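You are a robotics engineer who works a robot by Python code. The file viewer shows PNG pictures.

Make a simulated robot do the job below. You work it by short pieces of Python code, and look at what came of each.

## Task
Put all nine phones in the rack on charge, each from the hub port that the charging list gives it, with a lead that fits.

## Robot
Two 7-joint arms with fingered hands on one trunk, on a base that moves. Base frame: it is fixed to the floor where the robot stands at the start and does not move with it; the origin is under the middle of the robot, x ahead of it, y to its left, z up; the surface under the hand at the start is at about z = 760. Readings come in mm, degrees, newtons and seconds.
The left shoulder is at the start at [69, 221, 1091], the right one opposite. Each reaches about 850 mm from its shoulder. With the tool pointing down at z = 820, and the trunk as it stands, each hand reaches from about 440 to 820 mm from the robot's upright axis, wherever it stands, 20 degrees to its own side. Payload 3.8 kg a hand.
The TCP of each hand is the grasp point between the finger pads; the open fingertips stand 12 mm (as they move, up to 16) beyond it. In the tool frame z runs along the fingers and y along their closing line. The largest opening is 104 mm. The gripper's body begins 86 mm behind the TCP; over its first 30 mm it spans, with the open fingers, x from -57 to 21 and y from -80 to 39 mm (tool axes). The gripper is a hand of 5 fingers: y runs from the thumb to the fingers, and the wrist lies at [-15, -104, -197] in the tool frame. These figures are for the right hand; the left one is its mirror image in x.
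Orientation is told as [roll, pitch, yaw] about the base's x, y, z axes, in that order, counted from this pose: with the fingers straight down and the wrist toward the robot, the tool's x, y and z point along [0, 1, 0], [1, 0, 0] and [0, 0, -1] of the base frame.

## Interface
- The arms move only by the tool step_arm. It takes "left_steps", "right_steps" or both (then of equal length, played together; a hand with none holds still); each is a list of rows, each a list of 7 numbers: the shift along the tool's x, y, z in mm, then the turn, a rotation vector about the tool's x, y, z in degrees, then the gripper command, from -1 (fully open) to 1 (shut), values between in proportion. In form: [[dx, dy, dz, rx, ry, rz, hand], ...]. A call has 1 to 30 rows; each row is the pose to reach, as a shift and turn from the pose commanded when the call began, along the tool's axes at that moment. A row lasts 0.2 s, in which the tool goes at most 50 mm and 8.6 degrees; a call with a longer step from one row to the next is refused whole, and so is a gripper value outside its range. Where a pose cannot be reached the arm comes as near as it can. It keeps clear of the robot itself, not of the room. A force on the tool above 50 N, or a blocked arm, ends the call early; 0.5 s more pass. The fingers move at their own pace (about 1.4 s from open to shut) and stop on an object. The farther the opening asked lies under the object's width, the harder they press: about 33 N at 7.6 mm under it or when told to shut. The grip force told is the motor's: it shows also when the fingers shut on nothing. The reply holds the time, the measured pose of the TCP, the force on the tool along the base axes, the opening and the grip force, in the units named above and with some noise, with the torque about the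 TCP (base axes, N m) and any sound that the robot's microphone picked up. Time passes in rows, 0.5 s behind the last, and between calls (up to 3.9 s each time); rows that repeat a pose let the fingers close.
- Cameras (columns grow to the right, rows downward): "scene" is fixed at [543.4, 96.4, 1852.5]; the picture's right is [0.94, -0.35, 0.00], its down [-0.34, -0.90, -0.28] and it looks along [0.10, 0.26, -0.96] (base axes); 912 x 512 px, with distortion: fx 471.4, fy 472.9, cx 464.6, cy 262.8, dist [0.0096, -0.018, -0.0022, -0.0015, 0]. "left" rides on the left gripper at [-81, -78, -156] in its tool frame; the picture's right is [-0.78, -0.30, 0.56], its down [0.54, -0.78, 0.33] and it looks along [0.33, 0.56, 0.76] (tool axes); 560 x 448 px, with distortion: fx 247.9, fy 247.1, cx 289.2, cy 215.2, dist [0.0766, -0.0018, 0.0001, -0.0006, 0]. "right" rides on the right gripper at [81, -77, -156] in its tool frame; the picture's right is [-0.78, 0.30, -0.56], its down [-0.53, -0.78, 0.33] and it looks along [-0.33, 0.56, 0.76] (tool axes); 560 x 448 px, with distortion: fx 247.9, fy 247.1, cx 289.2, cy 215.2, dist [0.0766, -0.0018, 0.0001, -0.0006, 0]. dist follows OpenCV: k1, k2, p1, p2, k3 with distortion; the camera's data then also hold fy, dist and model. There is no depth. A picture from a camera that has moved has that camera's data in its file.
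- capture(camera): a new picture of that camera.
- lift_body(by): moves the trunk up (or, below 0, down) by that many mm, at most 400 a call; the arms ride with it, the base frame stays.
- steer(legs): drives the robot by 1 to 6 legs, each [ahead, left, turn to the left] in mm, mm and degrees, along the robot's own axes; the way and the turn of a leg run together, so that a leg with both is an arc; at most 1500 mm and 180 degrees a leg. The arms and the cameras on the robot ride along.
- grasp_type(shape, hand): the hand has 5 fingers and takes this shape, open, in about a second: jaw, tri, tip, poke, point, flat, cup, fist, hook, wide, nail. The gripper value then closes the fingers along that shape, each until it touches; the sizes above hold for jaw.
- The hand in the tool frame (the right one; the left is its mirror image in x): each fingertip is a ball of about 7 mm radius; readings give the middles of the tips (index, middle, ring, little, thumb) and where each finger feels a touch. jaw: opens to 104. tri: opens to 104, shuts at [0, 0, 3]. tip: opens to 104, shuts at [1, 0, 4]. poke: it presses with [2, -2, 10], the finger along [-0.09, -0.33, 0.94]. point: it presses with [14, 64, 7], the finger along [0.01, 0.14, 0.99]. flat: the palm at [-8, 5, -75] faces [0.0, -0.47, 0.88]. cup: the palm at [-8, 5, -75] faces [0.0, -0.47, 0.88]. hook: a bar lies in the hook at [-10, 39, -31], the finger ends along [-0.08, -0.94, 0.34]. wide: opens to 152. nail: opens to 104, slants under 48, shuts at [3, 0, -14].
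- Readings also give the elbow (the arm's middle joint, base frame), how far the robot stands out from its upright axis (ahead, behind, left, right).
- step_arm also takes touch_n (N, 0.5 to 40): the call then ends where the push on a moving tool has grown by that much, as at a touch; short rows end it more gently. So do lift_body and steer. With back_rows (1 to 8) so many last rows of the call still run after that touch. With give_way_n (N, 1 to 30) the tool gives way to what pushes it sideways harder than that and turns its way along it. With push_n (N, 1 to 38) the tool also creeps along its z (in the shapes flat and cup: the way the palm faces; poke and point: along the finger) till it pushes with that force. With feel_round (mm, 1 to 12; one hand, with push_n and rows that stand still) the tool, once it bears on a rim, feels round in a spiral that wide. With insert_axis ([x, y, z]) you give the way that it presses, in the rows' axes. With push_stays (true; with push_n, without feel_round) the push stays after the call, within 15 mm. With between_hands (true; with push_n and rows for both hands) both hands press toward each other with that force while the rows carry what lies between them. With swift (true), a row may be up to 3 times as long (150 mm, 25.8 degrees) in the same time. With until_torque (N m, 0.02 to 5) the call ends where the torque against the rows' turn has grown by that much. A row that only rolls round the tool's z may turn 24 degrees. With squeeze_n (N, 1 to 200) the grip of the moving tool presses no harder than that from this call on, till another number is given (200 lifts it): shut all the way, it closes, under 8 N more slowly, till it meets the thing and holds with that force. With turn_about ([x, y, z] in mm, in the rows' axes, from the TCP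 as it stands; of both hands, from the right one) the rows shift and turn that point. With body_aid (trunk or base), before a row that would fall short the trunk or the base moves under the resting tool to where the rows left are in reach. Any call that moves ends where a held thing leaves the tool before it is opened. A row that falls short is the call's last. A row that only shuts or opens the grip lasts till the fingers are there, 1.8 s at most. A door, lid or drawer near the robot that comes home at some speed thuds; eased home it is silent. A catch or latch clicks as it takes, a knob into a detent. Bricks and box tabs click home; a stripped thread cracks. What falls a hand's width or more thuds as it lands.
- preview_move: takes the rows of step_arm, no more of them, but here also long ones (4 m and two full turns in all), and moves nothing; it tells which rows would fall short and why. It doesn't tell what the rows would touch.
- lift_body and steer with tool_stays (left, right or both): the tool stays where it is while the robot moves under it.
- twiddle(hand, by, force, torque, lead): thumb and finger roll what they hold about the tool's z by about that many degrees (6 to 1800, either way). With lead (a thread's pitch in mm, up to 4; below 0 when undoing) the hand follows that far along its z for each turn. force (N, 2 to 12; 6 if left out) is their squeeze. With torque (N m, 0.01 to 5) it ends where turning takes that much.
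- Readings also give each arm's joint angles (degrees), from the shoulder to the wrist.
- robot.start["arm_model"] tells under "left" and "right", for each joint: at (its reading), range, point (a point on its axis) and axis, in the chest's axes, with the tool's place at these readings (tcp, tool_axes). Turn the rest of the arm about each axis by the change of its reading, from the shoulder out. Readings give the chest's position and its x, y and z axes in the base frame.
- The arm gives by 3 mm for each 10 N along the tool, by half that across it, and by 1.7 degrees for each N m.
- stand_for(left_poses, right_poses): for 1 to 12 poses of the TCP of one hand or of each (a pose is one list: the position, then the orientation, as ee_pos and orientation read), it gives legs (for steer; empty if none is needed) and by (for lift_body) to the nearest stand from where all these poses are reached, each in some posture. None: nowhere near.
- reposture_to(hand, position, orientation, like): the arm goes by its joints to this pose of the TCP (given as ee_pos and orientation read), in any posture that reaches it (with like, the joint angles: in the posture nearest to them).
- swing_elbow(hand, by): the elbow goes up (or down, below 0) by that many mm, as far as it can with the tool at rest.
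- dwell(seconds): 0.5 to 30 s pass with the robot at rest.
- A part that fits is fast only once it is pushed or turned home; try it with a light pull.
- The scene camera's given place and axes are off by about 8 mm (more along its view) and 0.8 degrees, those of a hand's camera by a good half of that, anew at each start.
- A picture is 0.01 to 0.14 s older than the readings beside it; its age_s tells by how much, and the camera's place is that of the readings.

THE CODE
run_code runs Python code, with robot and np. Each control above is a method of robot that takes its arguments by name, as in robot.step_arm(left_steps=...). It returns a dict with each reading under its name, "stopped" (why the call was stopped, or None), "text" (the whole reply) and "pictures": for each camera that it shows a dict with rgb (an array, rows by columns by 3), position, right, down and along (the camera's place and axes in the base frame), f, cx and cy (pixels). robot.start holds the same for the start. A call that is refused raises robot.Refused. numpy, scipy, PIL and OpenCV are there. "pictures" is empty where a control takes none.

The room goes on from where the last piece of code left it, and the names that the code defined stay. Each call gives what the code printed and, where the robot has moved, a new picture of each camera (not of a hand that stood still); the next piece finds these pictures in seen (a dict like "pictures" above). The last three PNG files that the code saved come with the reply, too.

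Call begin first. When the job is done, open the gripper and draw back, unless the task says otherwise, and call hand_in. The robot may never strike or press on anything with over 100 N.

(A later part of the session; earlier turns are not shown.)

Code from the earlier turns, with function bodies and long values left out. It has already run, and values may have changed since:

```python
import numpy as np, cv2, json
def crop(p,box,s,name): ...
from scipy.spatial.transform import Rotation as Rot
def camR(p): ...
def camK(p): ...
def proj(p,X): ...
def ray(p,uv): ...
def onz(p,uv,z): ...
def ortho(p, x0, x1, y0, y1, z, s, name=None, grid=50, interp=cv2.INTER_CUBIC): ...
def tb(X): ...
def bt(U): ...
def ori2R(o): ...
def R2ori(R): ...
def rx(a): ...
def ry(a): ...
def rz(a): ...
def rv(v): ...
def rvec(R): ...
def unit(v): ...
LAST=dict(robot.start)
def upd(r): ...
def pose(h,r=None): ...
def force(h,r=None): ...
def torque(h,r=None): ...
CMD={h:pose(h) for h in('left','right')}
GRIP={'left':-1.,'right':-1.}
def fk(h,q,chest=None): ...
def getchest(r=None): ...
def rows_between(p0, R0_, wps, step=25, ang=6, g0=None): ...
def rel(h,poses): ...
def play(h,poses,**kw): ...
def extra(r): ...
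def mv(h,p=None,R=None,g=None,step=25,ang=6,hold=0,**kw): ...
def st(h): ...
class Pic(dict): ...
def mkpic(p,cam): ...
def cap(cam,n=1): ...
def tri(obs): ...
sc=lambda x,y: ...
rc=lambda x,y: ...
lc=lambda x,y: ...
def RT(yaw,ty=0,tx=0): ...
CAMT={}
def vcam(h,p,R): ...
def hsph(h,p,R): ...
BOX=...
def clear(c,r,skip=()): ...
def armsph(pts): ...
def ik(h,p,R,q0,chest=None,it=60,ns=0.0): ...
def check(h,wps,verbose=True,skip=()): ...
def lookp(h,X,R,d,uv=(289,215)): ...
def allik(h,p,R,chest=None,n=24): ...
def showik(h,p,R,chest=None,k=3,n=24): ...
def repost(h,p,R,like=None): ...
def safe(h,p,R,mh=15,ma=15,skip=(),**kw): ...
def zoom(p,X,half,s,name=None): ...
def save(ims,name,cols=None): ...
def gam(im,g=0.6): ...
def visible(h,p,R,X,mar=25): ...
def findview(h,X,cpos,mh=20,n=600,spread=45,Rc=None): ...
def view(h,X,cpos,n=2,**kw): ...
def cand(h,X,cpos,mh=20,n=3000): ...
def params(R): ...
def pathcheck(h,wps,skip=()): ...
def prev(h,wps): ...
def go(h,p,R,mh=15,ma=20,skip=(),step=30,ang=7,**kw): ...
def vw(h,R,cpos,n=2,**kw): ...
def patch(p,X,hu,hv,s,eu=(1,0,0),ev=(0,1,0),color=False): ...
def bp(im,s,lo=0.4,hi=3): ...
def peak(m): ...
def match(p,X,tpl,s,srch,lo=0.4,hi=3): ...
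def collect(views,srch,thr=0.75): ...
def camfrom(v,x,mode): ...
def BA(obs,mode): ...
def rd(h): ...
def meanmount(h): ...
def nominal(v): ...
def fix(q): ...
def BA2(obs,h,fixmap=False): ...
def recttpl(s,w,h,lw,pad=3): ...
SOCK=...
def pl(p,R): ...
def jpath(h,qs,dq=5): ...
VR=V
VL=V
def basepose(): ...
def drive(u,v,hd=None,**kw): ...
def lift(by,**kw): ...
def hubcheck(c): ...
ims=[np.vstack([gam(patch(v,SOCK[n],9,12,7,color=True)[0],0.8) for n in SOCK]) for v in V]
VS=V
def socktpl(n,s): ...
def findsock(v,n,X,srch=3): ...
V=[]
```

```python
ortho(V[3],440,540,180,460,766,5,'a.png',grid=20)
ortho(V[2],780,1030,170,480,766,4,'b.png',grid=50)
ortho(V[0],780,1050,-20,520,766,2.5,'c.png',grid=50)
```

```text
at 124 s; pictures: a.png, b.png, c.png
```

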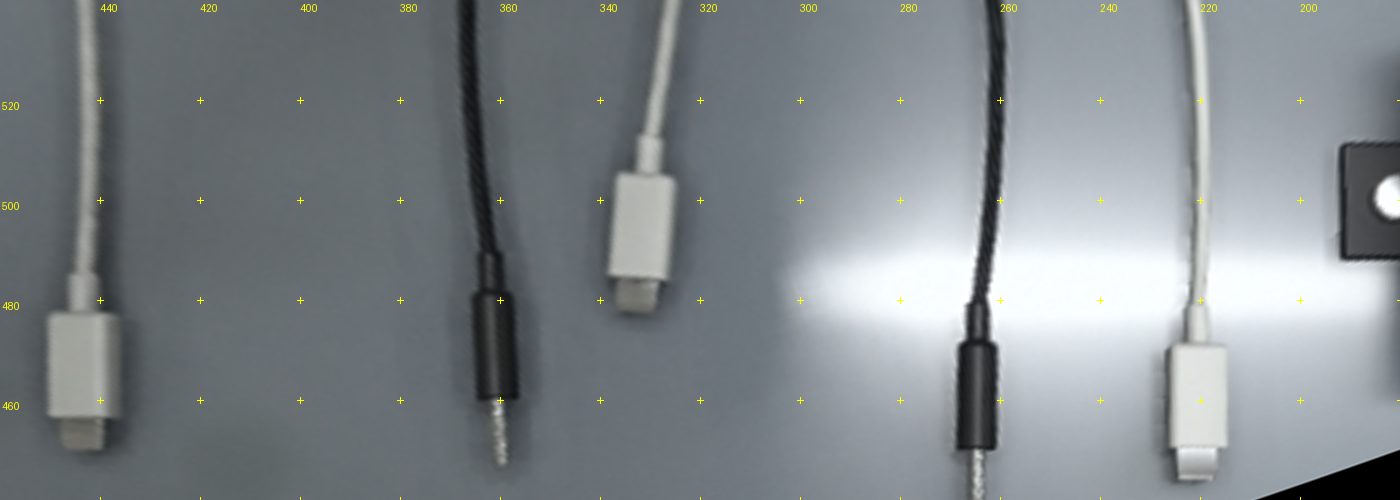

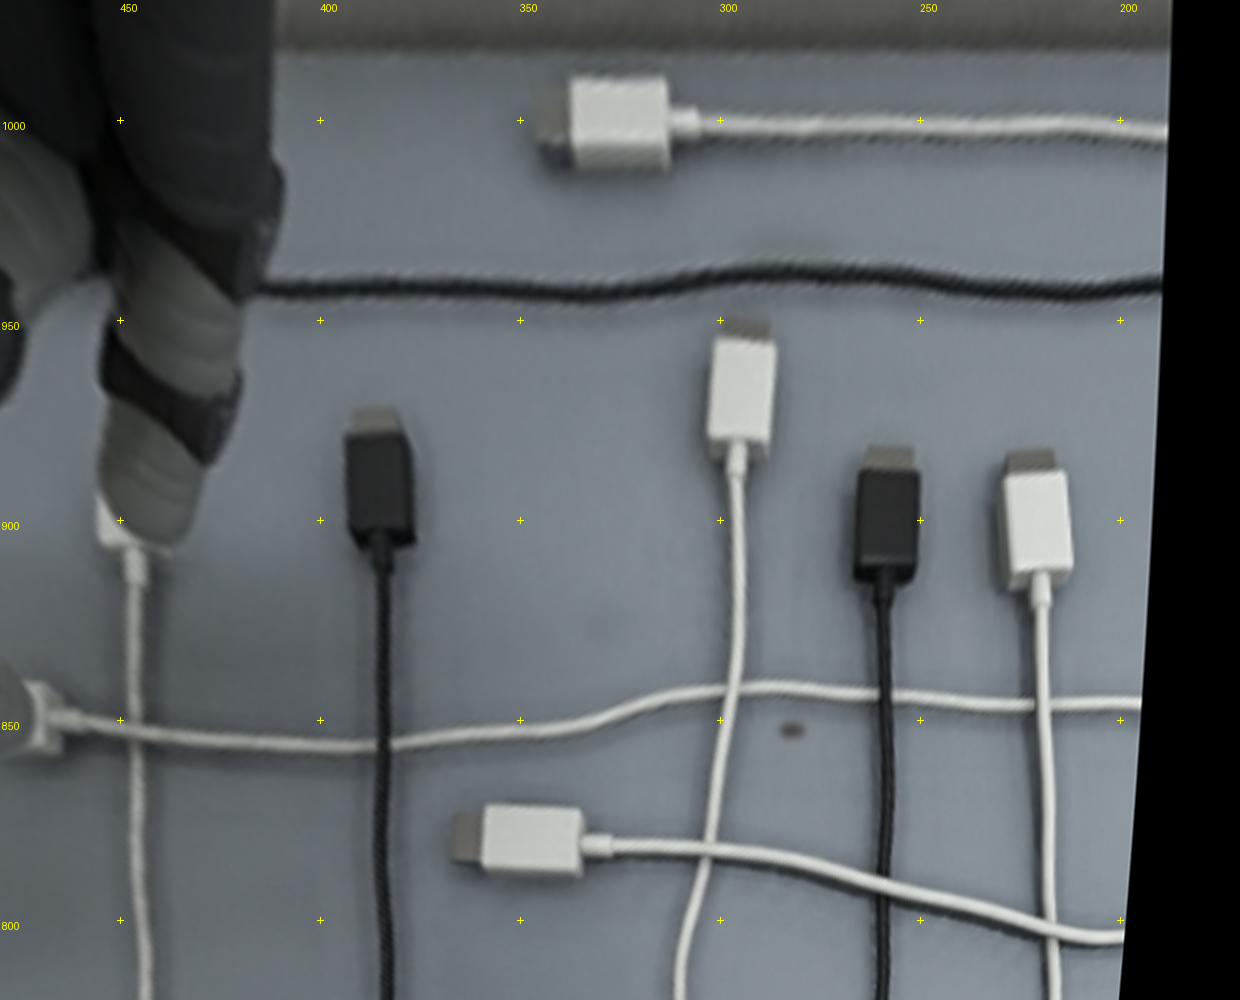

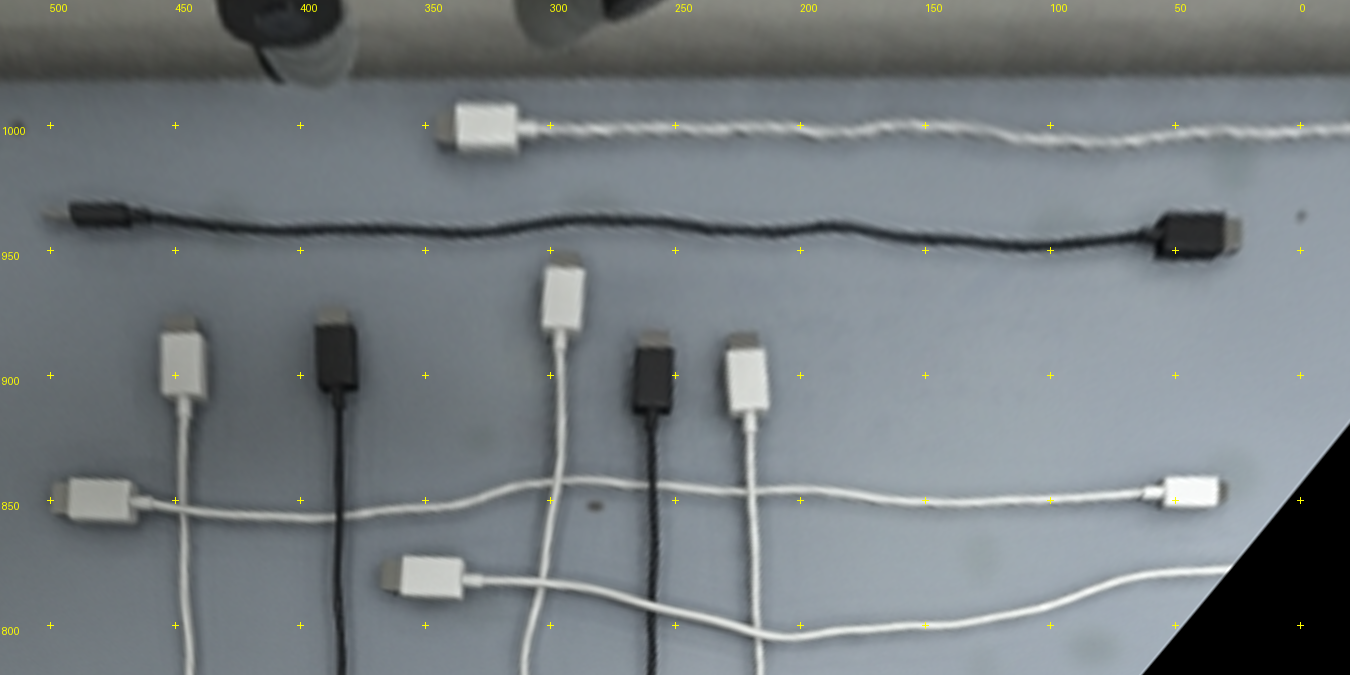

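```python
BOX['bwall']=([1022,-2000,0],[1400,900,3000])
r=go('left',[600,130,1060],RT(-10,0,0)); st('left')
def other(h):
    o='left' if h=='right' else 'right'; p,R=CMD[o]; c,r=hsph(o,p,R); c2,r2=armsph(fk(o,LAST[o+'_joint angles'])[2]); return np.r_[c,c2],np.r_[r,r2]
def handclear(h,p,R):
    c,r=hsph(h,p,R); c2,r2=other(h); return (np.linalg.norm(c[:,None]-c2[None],axis=2)-r[:,None]-r2[None]).min()
pL,RL=CMD['left']; X=pL+RL@[0,0,-35]; cp=X+RL@[-190,0,10]
out=[]
for R in Rot.random(6000,random_state=2).as_matrix():
    p=cp-R@CAMT['right'][0]
    if visible('right',p,R,X,70) is None or any(visible('right',p,R,X+RL@d,10) is None for d in([0,45,0],[0,-45,0],[0,0,40])): continue
    if handclear('right',p,R)<35 or clear(*hsph('right',p,R))[0]<30: continue
    q,e,pts=ik('right',p,R,LAST['right_joint angles'])
    if e<1: out.append((np.linalg.norm(rvec(CMD['right'][1].T@R)),p,R,q))
out.sort(key=lambda a:a[0])
for a,p,R,q in out[:5]: print(round(a),p,params(R),q.round(),handclear('right',p,R))
```

```text
left p [ 598.64  130.54 1060.7 ] F [0.55 0.34 0.5 ] gap 31.0 gf 0.1 tips [0.3, 21.9, 3.9] [-0.3, -22.6, 3.3] q [0, 92, 47, 137, 86, -93, 56] elb [ 389.  444. 1126.]
81 [677.56  60.45 981.95] [ 58.93  30.37 -39.27] [ 76.   8. -65.  80. 103. -35. -11.] 90.5967509308045
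89 [ 698.9    65.09 1019.18] [ 65.18  12.96 -47.35] [ 77.   5. -62.  76. 110. -34. -36.] 70.02068700291149
92 [ 670.11   86.25 1010.98] [ 67.38  47.03 -56.7 ] [ 66.   4. -59.  81. 111. -27. -11.] 69.6314644149126
93 [ 682.84   81.87 1022.31] [ 70.27  22.59 -52.39] [ 72.   1. -57.  74. 114. -37. -36.] 58.109792057054676
94 [598.36  91.36 968.22] [ 72.81  50.63 -34.4 ] [ 70.   2. -61.  75. 115. -54. -10.] 59.463800102661125
at 127 s; pictures: scene, left
```

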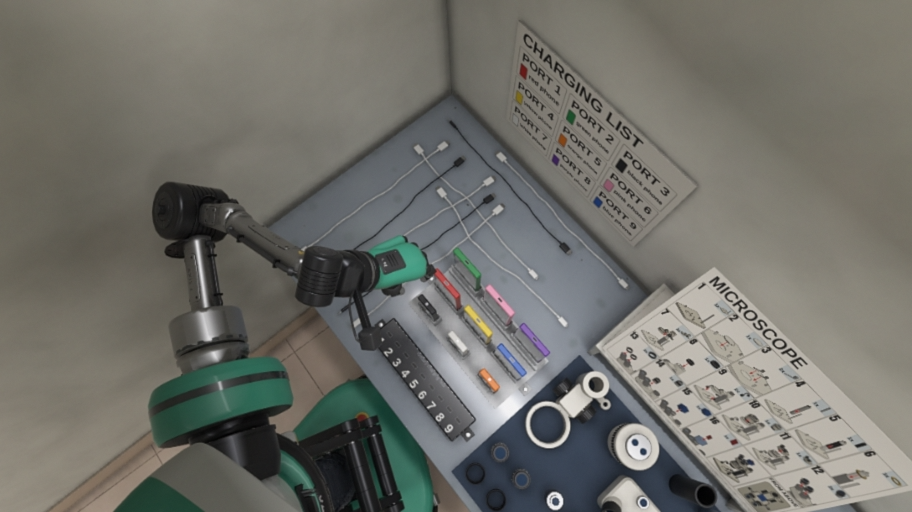

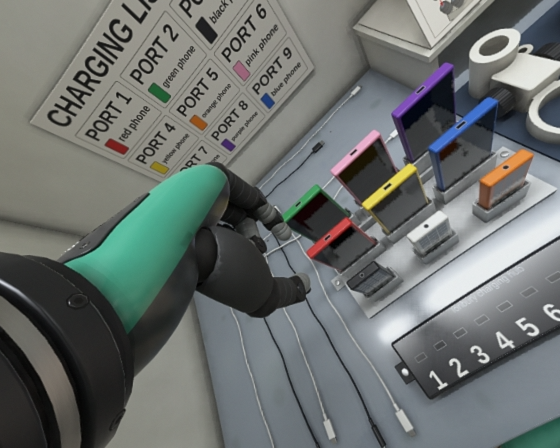

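```python
a,p,R,q=out[1]
r=go('right',p+[-40,-150,40],R)
if r: r=go('right',p,R)
st('right')
def gap2g(w): return 1-2*w/104
def toolpatch(c,h,ctr,eu,ev,hu,hv,s,ticks=10):
    p,R=pose(h); im=patch(c,p+R@np.array(ctr,float),hu,hv,s,R@np.array(eu,float),R@np.array(ev,float),color=True)[0]
    im=gam(im,0.7).copy()
    for a in np.arange(-(hu//ticks)*ticks,hu+1,ticks):
        for b in np.arange(-(hv//ticks)*ticks,hv+1,ticks):
            cv2.circle(im,(int((hv-b)*s),int((hu-a)*s)),2 if (a==0 or b==0) else 1,(255,255,0),-1)
    return im
ims=[]
for sh in('tip','nail'):
    upd(robot.grasp_type(shape=sh,hand='left')); mv('left',g=gap2g(16),hold=2); st('left')
    c=cap('right',2); ims.append(toolpatch(c,'left',[0,0,-30],[0,0,-1],[0,-1,0],60,70,5))
save(ims,'a.png')
```

```text
right p [ 696.85   64.57 1019.6 ] F [ 0.5  -0.07  0.3 ] gap 30.8 gf 0.1 tips [2.1, 23.2, -13.0] [2.1, -23.9, -14.5] q [76, 4, -60, 76, 108, -35, -35] elb [ 370. -325.  987.]
left p [ 598.51  128.68 1060.3 ] F [0.24 0.66 0.5 ] gap 14.1 gf 0.1 tips [0.5, 13.6, 3.3] [0.2, -15.3, 2.5] q [0, 92, 47, 137, 86, -93, 56] elb [ 389.  443. 1123.]
left p [ 598.51  128.68 1060.2 ] F [-0.15  0.48  0.1 ] gap 16.5 gf 0.1 tips [-3.2, 14.9, -14.4] [-2.2, -16.1, -14.9] q [0, 92, 47, 137, 86, -93, 56] elb [ 389.  443. 1123.]
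at 138 s; pictures: scene, right, left, a.png
```

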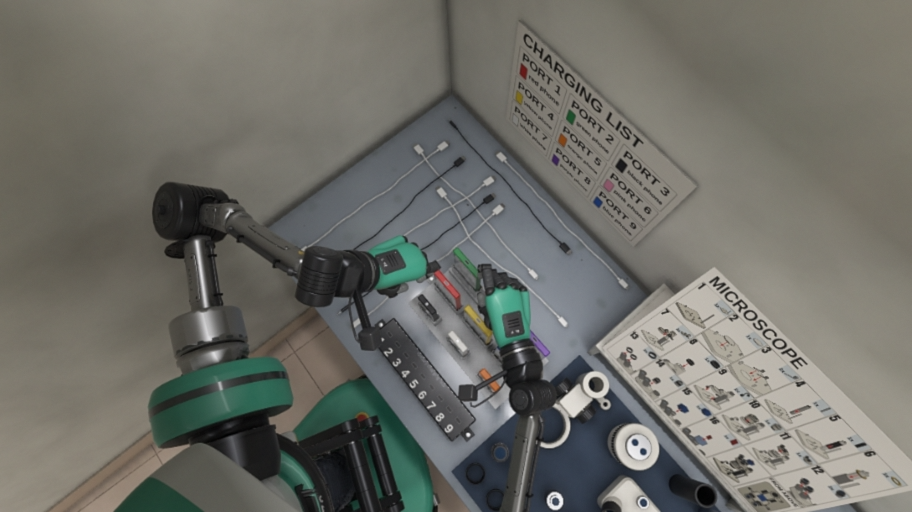

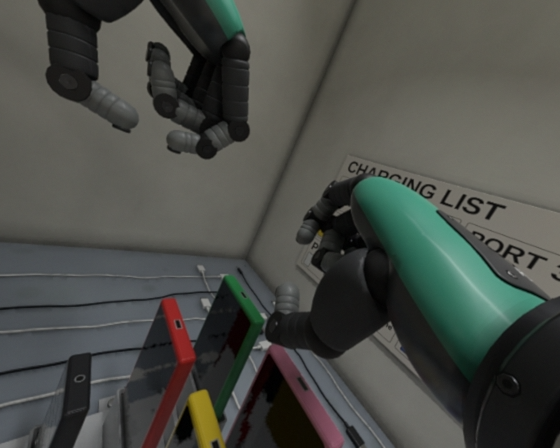

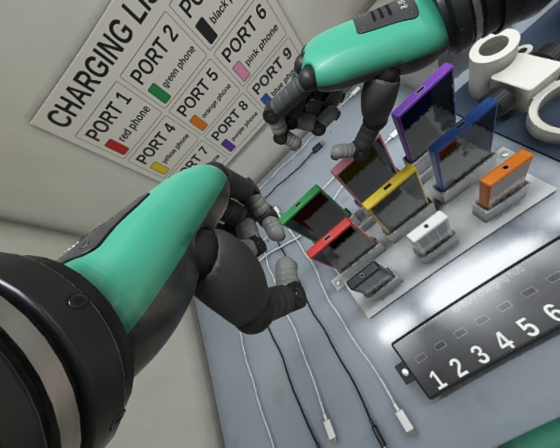

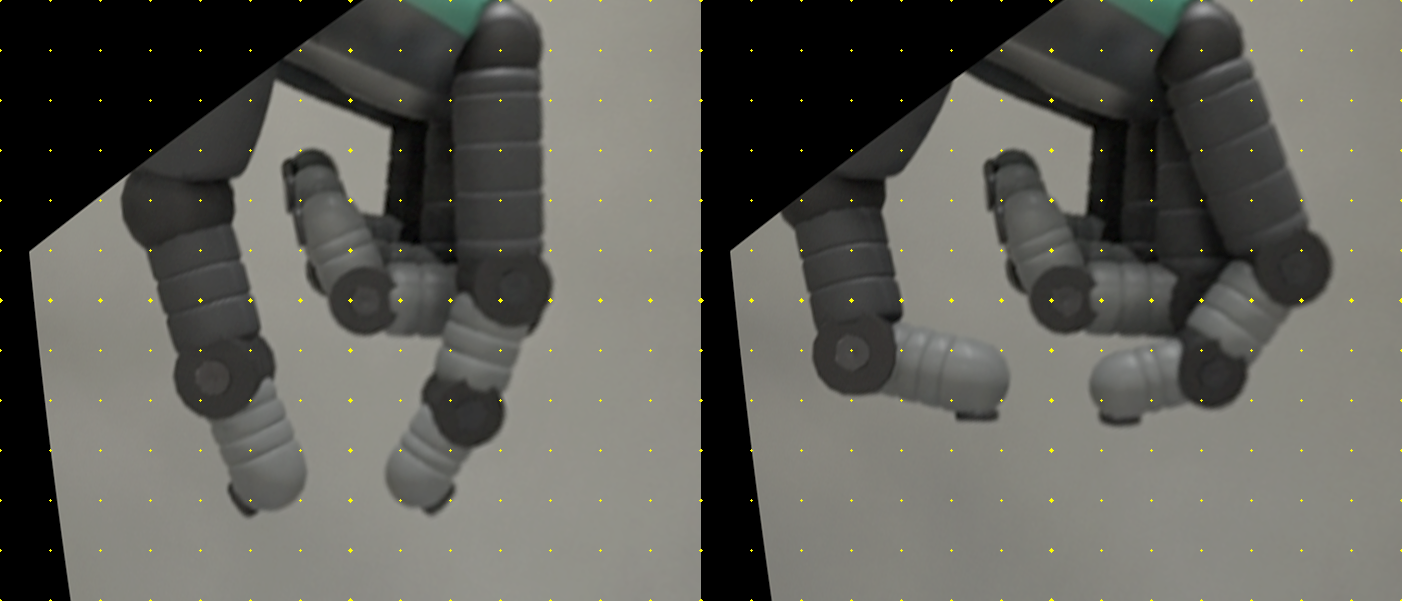

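```python
r=go('right',CMD['right'][0]+[-40,-150,40],CMD['right'][1]); r=go('right',[480,-300,1040],RT(20,-10,0))
upd(robot.grasp_type(shape='tip',hand='left')); mv('left',g=gap2g(22),hold=1)
HS=np.array([[0,17,3,7],[0,25,-8,7.5],[0,34,-32,8.5],[3,31,-60,9],[5,30,-85,11],[0,-18,3,7.5],[0,-27,-14,9],[0,-34,-47,12],[3,-35,-65,20],[4,-45,-85,22],
 [-9,-3,-47,7],[-9,3,-30,7.5],[-9,28,-32,9],[-26,-7,-55,7],[-26,0,-37,7.5],[-27,25,-38,9],[-38,-8,-62,7],[-40,-2,-45,7.5],[-43,20,-48,9],
 [-42,15,-88,15],[-15,15,-90,18],[-38,-30,-110,20],[0,-30,-110,24],[-15,-50,-125,40],[-15,-104,-197,55],[81,-77,-156,28],[45,-75,-156,12]],float)
PLUG={'A':dict(L=24,W=15.5,H=8,tl=8,tw=12,th=4.5),'C':dict(L=20.5,W=11.5,H=6.5,tl=6.5,tw=8.3,th=2.5),'J':dict(L=21.5,W=8,H=8,tl=14,tw=3.5,th=3.5)}
PIN=np.array([0,0,3.])
def pickpose(X,psi,phi=40): 
    R=RT(psi+90,-phi); return np.asarray(X,float)-R@PIN,R
p,R=pickpose([461.5,220.7,800],180); print(p,params(R),clear(*hsph('left',p-[0,0,30],R)))
r=go('left',p,R,mh=8); st('left')
c=cap('left',2)
ortho(c,430,520,180,280,766.5,8,'a.png',grid=10)
```

```text
OFF by 4.1 0.2 right joints allow a turn about the tool's z of: [30.0, -100.0]
[463.43 220.7  802.3 ] [-90. -40.  -0.] (2.5, 'table', 5)
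left p [462.01 221.21 803.  ] F [-0.55 -0.34 -0.1 ] gap 21.9 gf 0.0 tips [-0.3, 16.9, 4.0] [-0.4, -18.7, 3.7] q [-24, 58, 28, 112, 113, -102, -46] elb [291. 440. 965.]
at 150 s; pictures: scene, right, left, a.png
```

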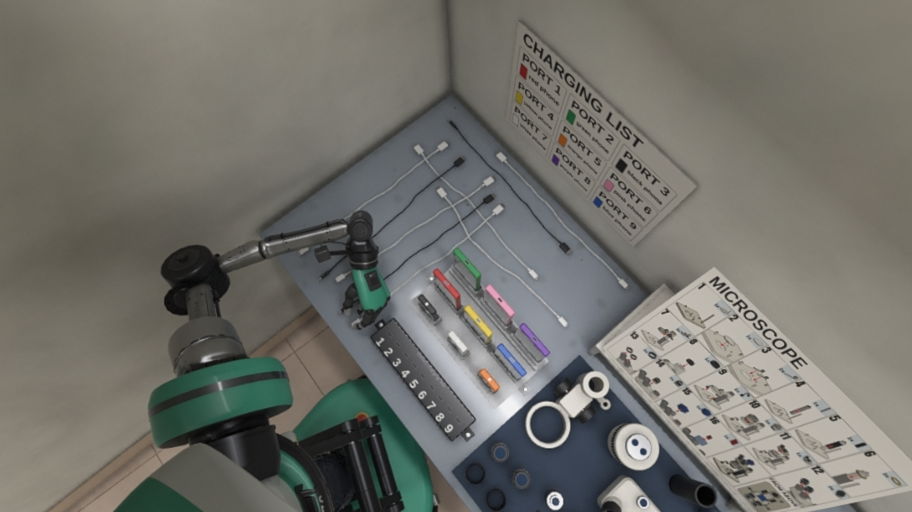

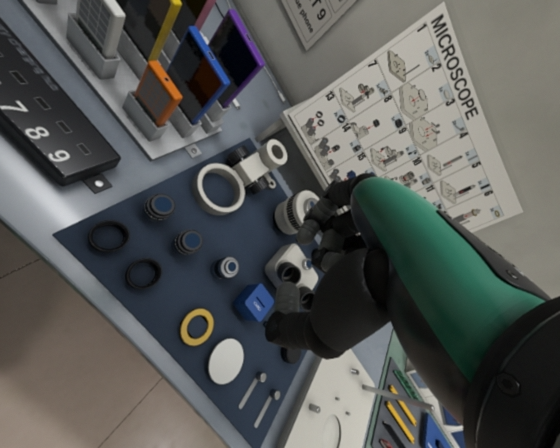

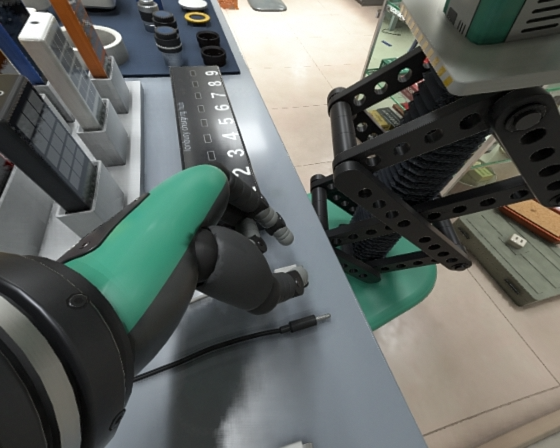

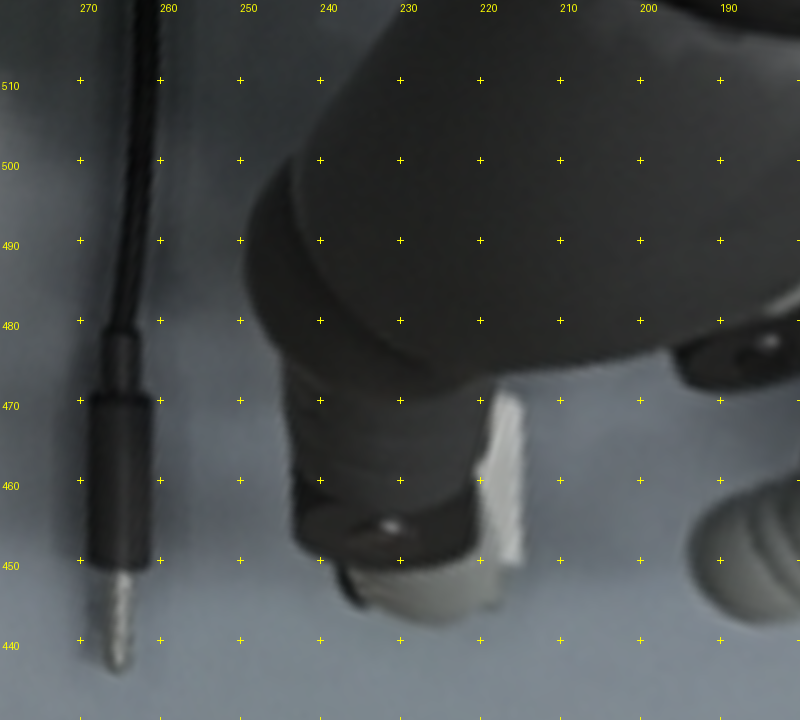

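```python
def touch(h,d,n=2,step=2.5,**kw):
    p0,R=CMD[h]; d=np.asarray(d,float); k=int(np.ceil(np.linalg.norm(d)/step))
    ps=[(p0+d*i/k,R,GRIP[h]) for i in range(1,k+1)]
    return play(h,ps,touch_n=n,**kw)
mv('left',CMD['left'][0]+[0.8,-0.3,-24]); st('left')
r=touch('left',[0,0,-14],2,1.0); st('left'); print(extra(r))
p,R=pose('left'); print('ball centre',p+R@PIN)
c=cap('left'); zoom(c,p+R@PIN,40,8,'a.png')
```

```text
left p [465.07 220.85 780.  ] F [ 0.75 -0.59 -0.4 ] gap 21.9 gf 0.1 tips [-0.3, 16.9, 4.0] [-0.4, -18.7, 3.7] q [-24, 58, 24, 109, 111, -99, -49] elb [297. 440. 965.]
STOP: stopped in row 10 (left hand): the force on the tool changed by as much as was asked; the commanded pose now lies on the row's line, as far along as the tool got
left p [465.28 220.25 771.9 ] F [ 0.41 -0.04  1.9 ] gap 20.6 gf 0.0 tips [-0.3, 16.9, 4.0] [-1.1, -18.0, 3.1] q [-23, 58, 22, 108, 111, -99, -50] elb [298. 437. 962.]
left joints allow a turn about the tool's z of: [60.0, -240.0] | stopped in row 10 (left hand): the force on the tool changed by as much as was asked; the commanded pose now lies on the row's line, as far along as the tool got
ball centre [463.35 220.26 769.6 ]
at 153 s; pictures: scene, left, a.png
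```

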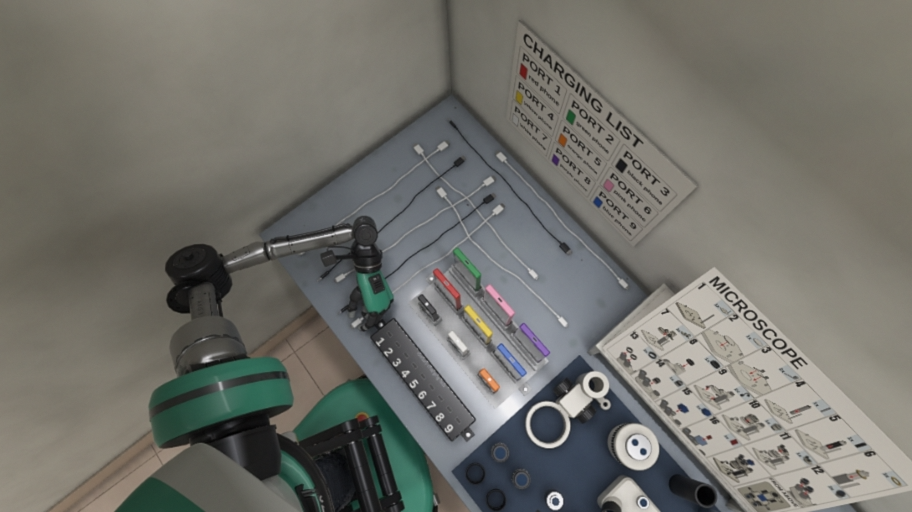

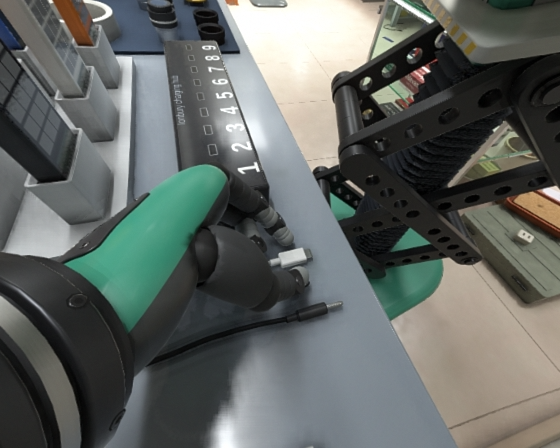

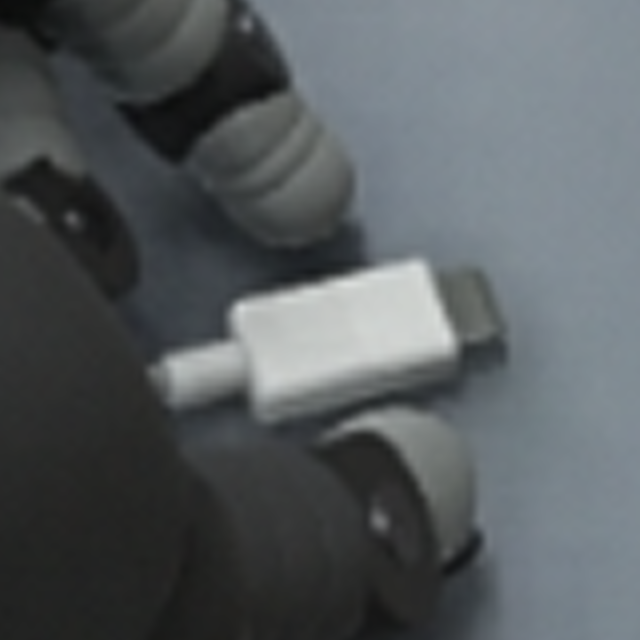

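```python
def overlay(c,pts,ctr,half=40,s=8,lines=(),g=0.8):
    im=gam(zoom(c,ctr,half,s),g).copy(); o=proj(c,ctr)-half
    f=lambda X: tuple(np.round((proj(c,X)-o)*s).astype(int).tolist())
    for X in pts: cv2.circle(im,f(X),3,(255,0,0),-1)
    for a,b in lines: cv2.line(im,f(a),f(b),(0,255,0),1,cv2.LINE_AA)
    return im
def tipsw(h):
    p,R=pose(h); t=np.array(LAST[h+'_fingertips']); return p+t[[0,4]]@R.T
r=mv('left',g=1,hold=4,squeeze_n=6); st('left'); print(extra(r))
c=cap('left'); p,R=pose('left'); i1=overlay(c,tipsw('left'),p+R@PIN); print(tipsw('left'))
save([i1],'a.png')
print([l for l in r['text'].split('\n') if l.startswith('left')])
```

```text
left p [463.86 220.44 771.5 ] F [0.13 0.06 2.7 ] gap 0.2 gf 5.9 tips [-2.0, 4.1, 4.1] [-0.7, -6.6, 3.5] q [-23, 58, 23, 109, 111, -99, -50] elb [295. 435. 961.]
left joints allow a turn about the tool's z of: [60.0, -240.0]
[[459.69 216.34 769.64]
 [461.07 227.04 769.28]]
['left_ee_pos: [362.4, 363.9, 771.5]', 'left_orientation: [-40.0, 0.1, -70.3]', 'left_ft_force: [0.1, 0.1, 2.7]', 'left_mean force: [0.23, 0.2, 2.6]', 'left_wrist_torque: [0.01, -0.02, 0.03]', 'left_finger_gap: 0.2', 'left_gripper_force: 5.9', 'left_shape: tip', 'left_fingertips: [[-2.0, 4.1, 4.1], [8.5, -2.8, -57.9], [25.5, -5.3, -65.0], [37.1, -6.1, -70.6], [-0.7, -6.6, 3.5]]', 'left_joint angles: [-23.2, 58.4, 22.6, 108.8, 110.7, -98.6, -50.1]', 'left_elbow: [130.7, 509.2, 960.6]', "left joints allow a turn about the tool's z of: [60.0, -240.0]"]
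at 155 s; pictures: scene, left, a.png
```

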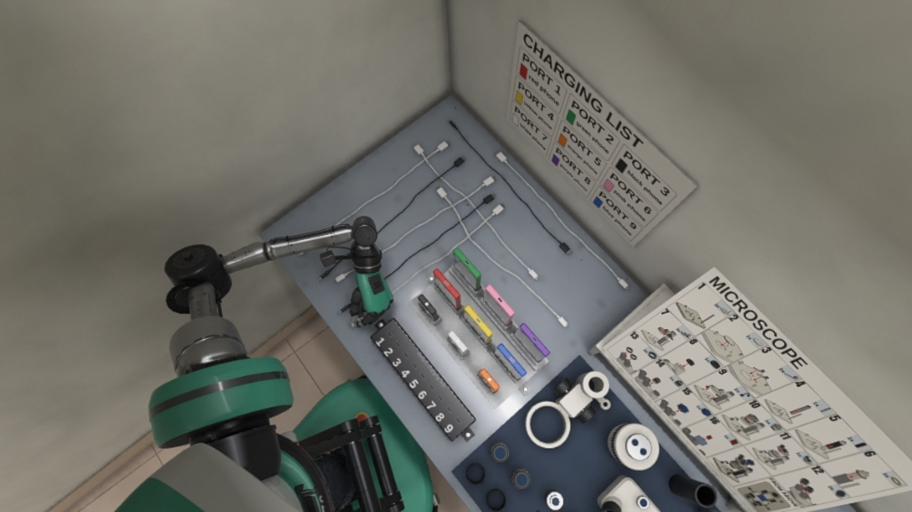

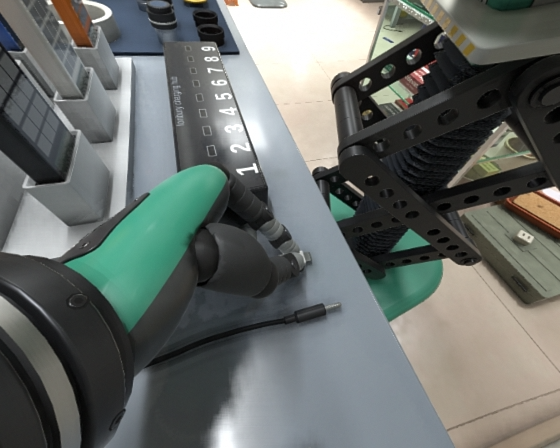

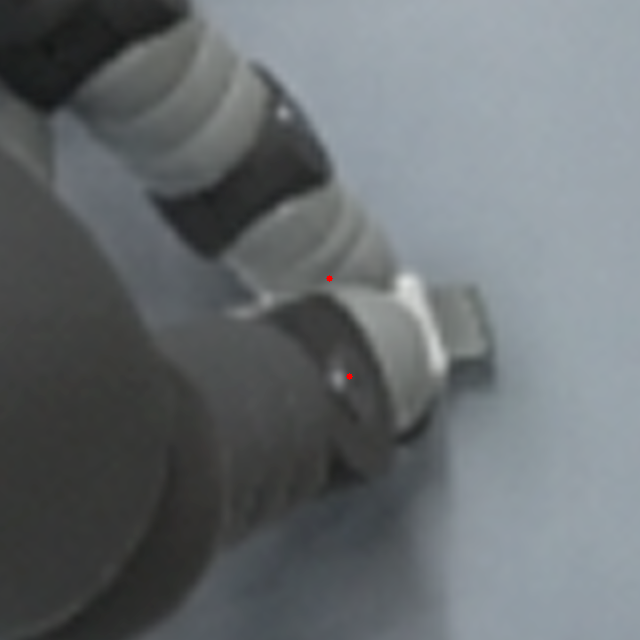

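```python
r=mv('left',CMD['left'][0]+[0,0,10],step=4,hold=1); st('left'); print(extra(r))
c=cap('left'); p,R=pose('left'); i1=overlay(c,tipsw('left'),p+R@PIN)
save([i1],'a.png')
```

```text
STOP: stopped in row 4 (left hand): the held thing left the tool; the commanded pose is now the measured one
left p [463.78 219.62 778.2 ] F [ 0.69 -0.14 -0.4 ] gap 0.2 gf 5.4 tips [-2.0, 4.1, 4.1] [-1.4, -6.2, 1.2] q [-23, 58, 24, 109, 111, -99, -49] elb [296. 441. 962.]
left joints allow a turn about the tool's z of: [60.0, -240.0] | stopped in row 4 (left hand): the held thing left the tool; the commanded pose is now the measured one
at 156 s; pictures: scene, left, a.png
```

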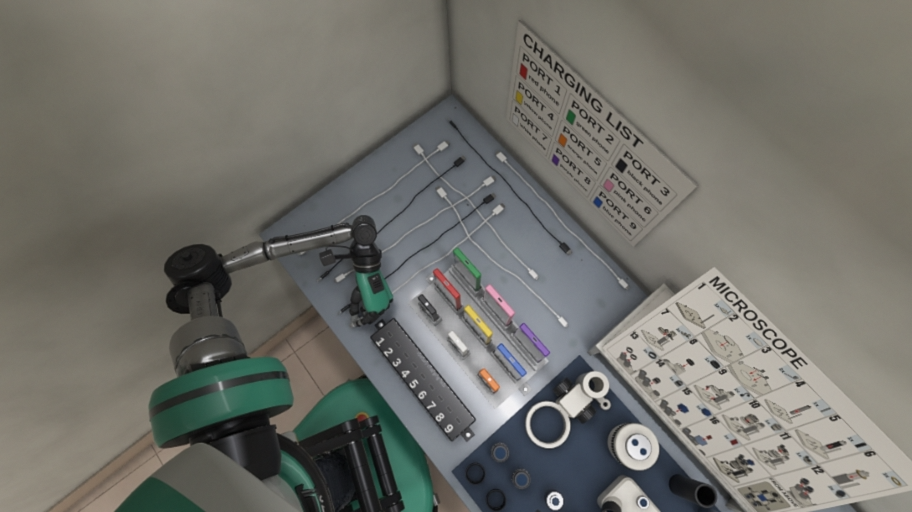

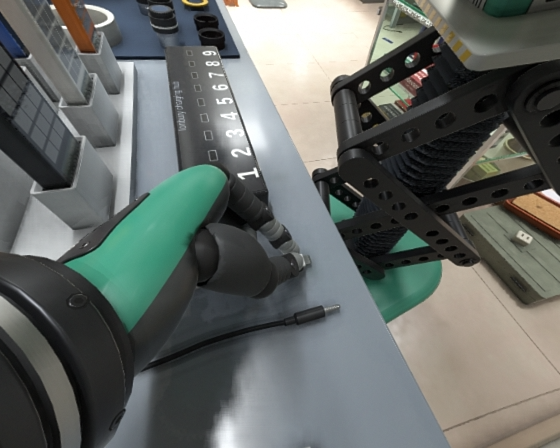

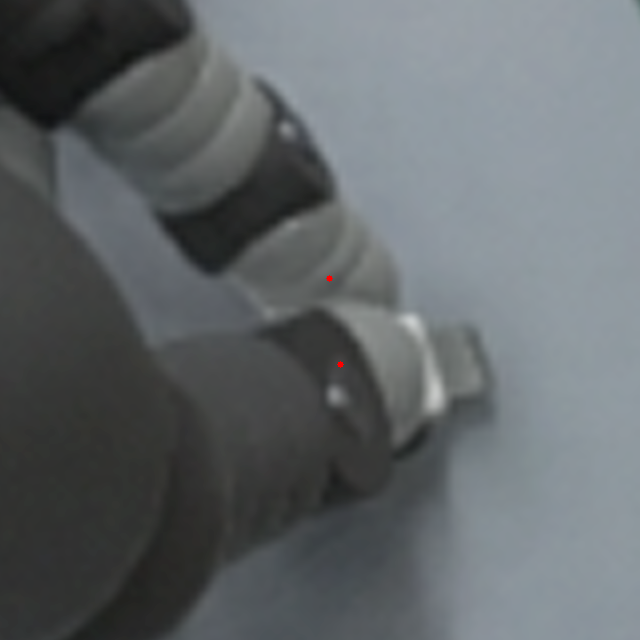

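```python
mv('left',g=gap2g(22),hold=1); mv('left',CMD['left'][0]+[0,0,40])
upd(robot.grasp_type(shape='nail',hand='left')); mv('left',g=gap2g(22),hold=1)
NP=np.array([-2.5,-0.5,-14.3])
R=RT(-90,0,0); p=np.array([461,220.5,815])-R@NP
r=go('left',p,R,mh=5); st('left')
c=cap('left',2)
ortho(c,430,520,180,280,766.5,8,'a.png',grid=10)
```

```text
left p [464.09 220.78 801.  ] F [-0.78  0.49 -0.2 ] gap 21.9 gf 0.1 tips [-2.5, 17.9, -14.6] [-2.0, -19.1, -15.2] q [-40, 32, 51, 139, 92, -90, -67] elb [162. 400. 933.]
at 164 s; pictures: scene, left, a.png
```

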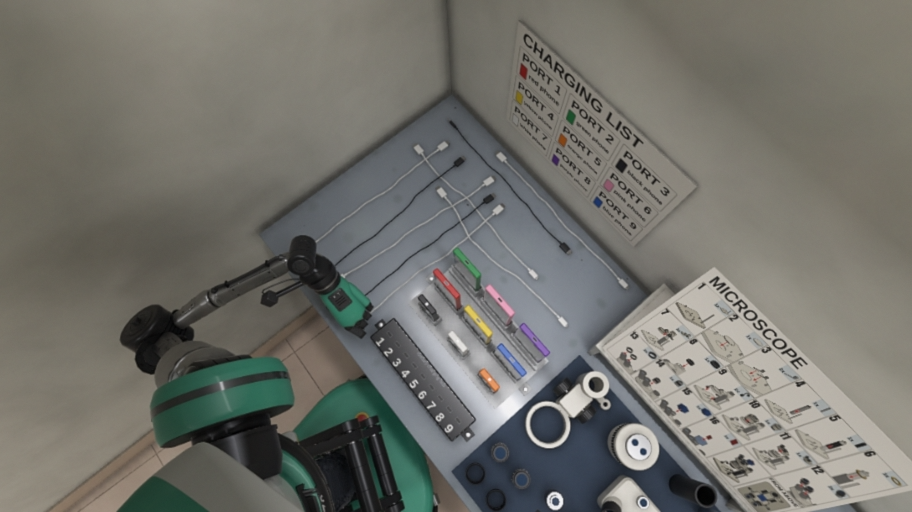

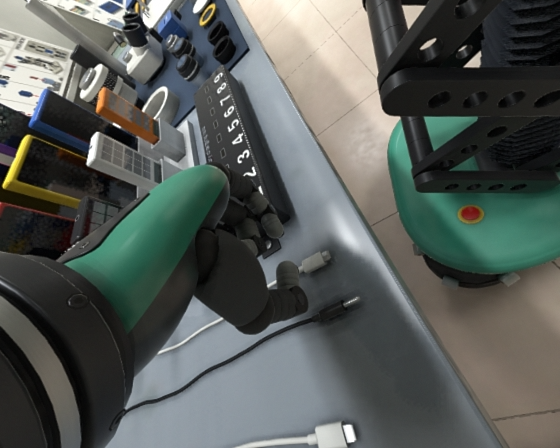

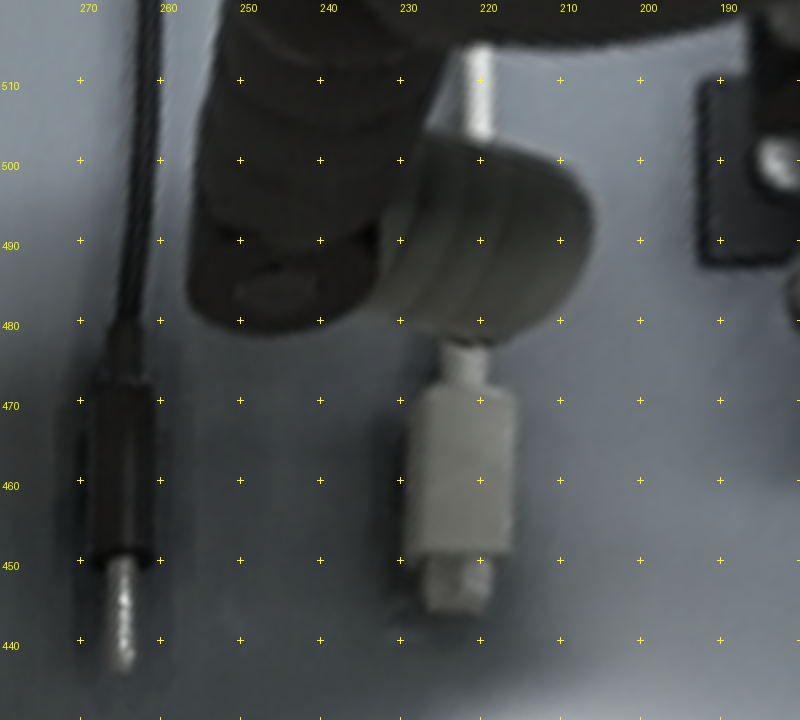

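```python
R=RT(175.5+90,0,0); p=np.array([495,331.5,815])-R@NP
print(check('left',[(p,R)],False)[:3])
r=go('left',p,R,mh=5); st('left')
c=cap('left',2)
ortho(c,450,540,290,390,766.5,8,'a.png',grid=10)
```

```text
((30.2, 'table', 5), (50.9, 'lwall', 7), 0.009432502155381807)
left p [497.63 330.49 802.1 ] F [-0.03 -0.09 -0.2 ] gap 21.9 gf 0.0 tips [-2.5, 17.9, -14.6] [-2.0, -19.1, -15.2] q [-37, 39, 59, 117, 100, -101, -85] elb [198. 421. 946.]
at 166 s; pictures: scene, left, a.png
```

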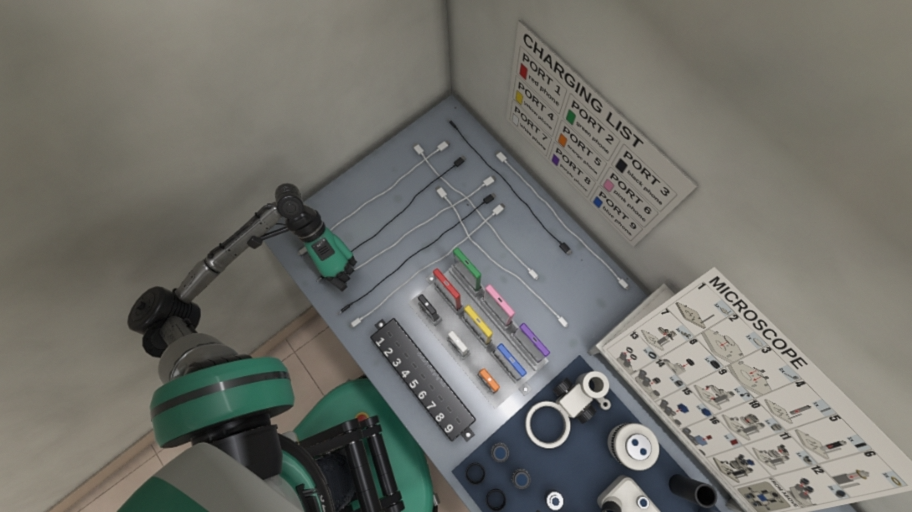

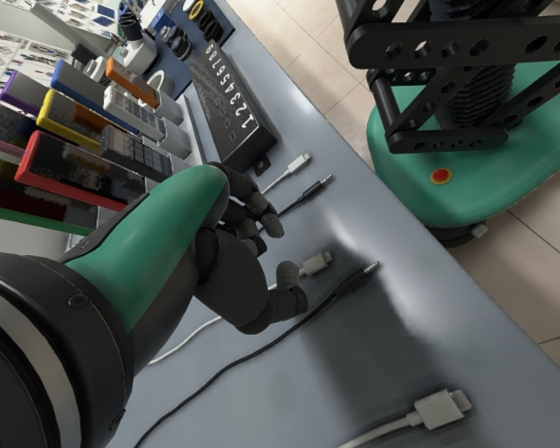

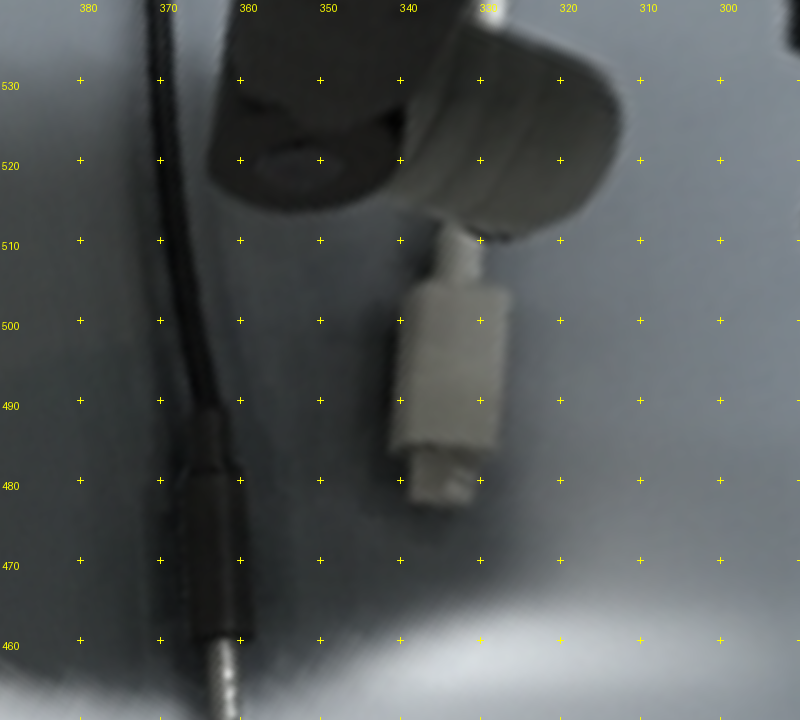

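```python
R=CMD['left'][1]; p=np.array([495,332.2,775])-R@NP
mv('left',p,step=15); st('left')
r=touch('left',[0,0,-10],2,1.0); st('left'); print(tipsw('left'))
r=mv('left',g=1,hold=6,squeeze_n=5,push_n=3); st('left'); print(extra(r)); print(tipsw('left'))
c=cap('left'); p,R=pose('left'); i1=overlay(c,tipsw('left'),p+R@NP)
r=mv('left',CMD['left'][0]+[0,0,24],step=8,hold=1); st('left'); print(extra(r))
c=cap('left'); p,R=pose('left'); i2=overlay(c,tipsw('left'),p+R@NP)
save([i1,i2],'a.png')
```

```text
left p [496.1  332.74 760.3 ] F [-0.06  0.13  0.  ] gap 21.9 gf 0.0 tips [-2.5, 17.9, -14.6] [-2.0, -19.1, -15.2] q [-37, 38, 53, 114, 96, -97, -90] elb [190. 417. 944.]
STOP: stopped in row 9 (left hand): the force on the tool changed by as much as was asked; the commanded pose now lies on the row's line, as far along as the tool got
left p [497.49 332.46 751.7 ] F [ 0.85 -1.47  2.5 ] gap 21.9 gf 0.1 tips [-2.5, 17.9, -14.6] [-2.0, -19.1, -15.2] q [-37, 38, 52, 113, 95, -96, -90] elb [191. 415. 937.]
[[493.57 314.89 766.39]
 [497.03 351.74 766.8 ]]
left p [497.33 332.3  751.7 ] F [ 1.25 -0.66  1.9 ] gap 7.0 gf 5.1 tips [-4.2, 8.7, -14.1] [-3.1, -12.9, -15.2] q [-37, 38, 52, 113, 95, -96, -90] elb [191. 415. 937.]
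left joints allow a turn about the tool's z of: [120.0, -100.0]
[[492.45 324.09 765.88]
 [495.28 345.54 766.79]]
left p [497.72 331.63 775.  ] F [-0.58 -0.43 -0.1 ] gap 6.6 gf 5.2 tips [-4.2, 8.7, -14.1] [-3.1, -12.9, -15.2] q [-37, 38, 55, 115, 97, -98, -88] elb [193. 417. 943.]
left joints allow a turn about the tool's z of: [120.0, -90.0]
at 172 s; pictures: scene, left, a.png
```

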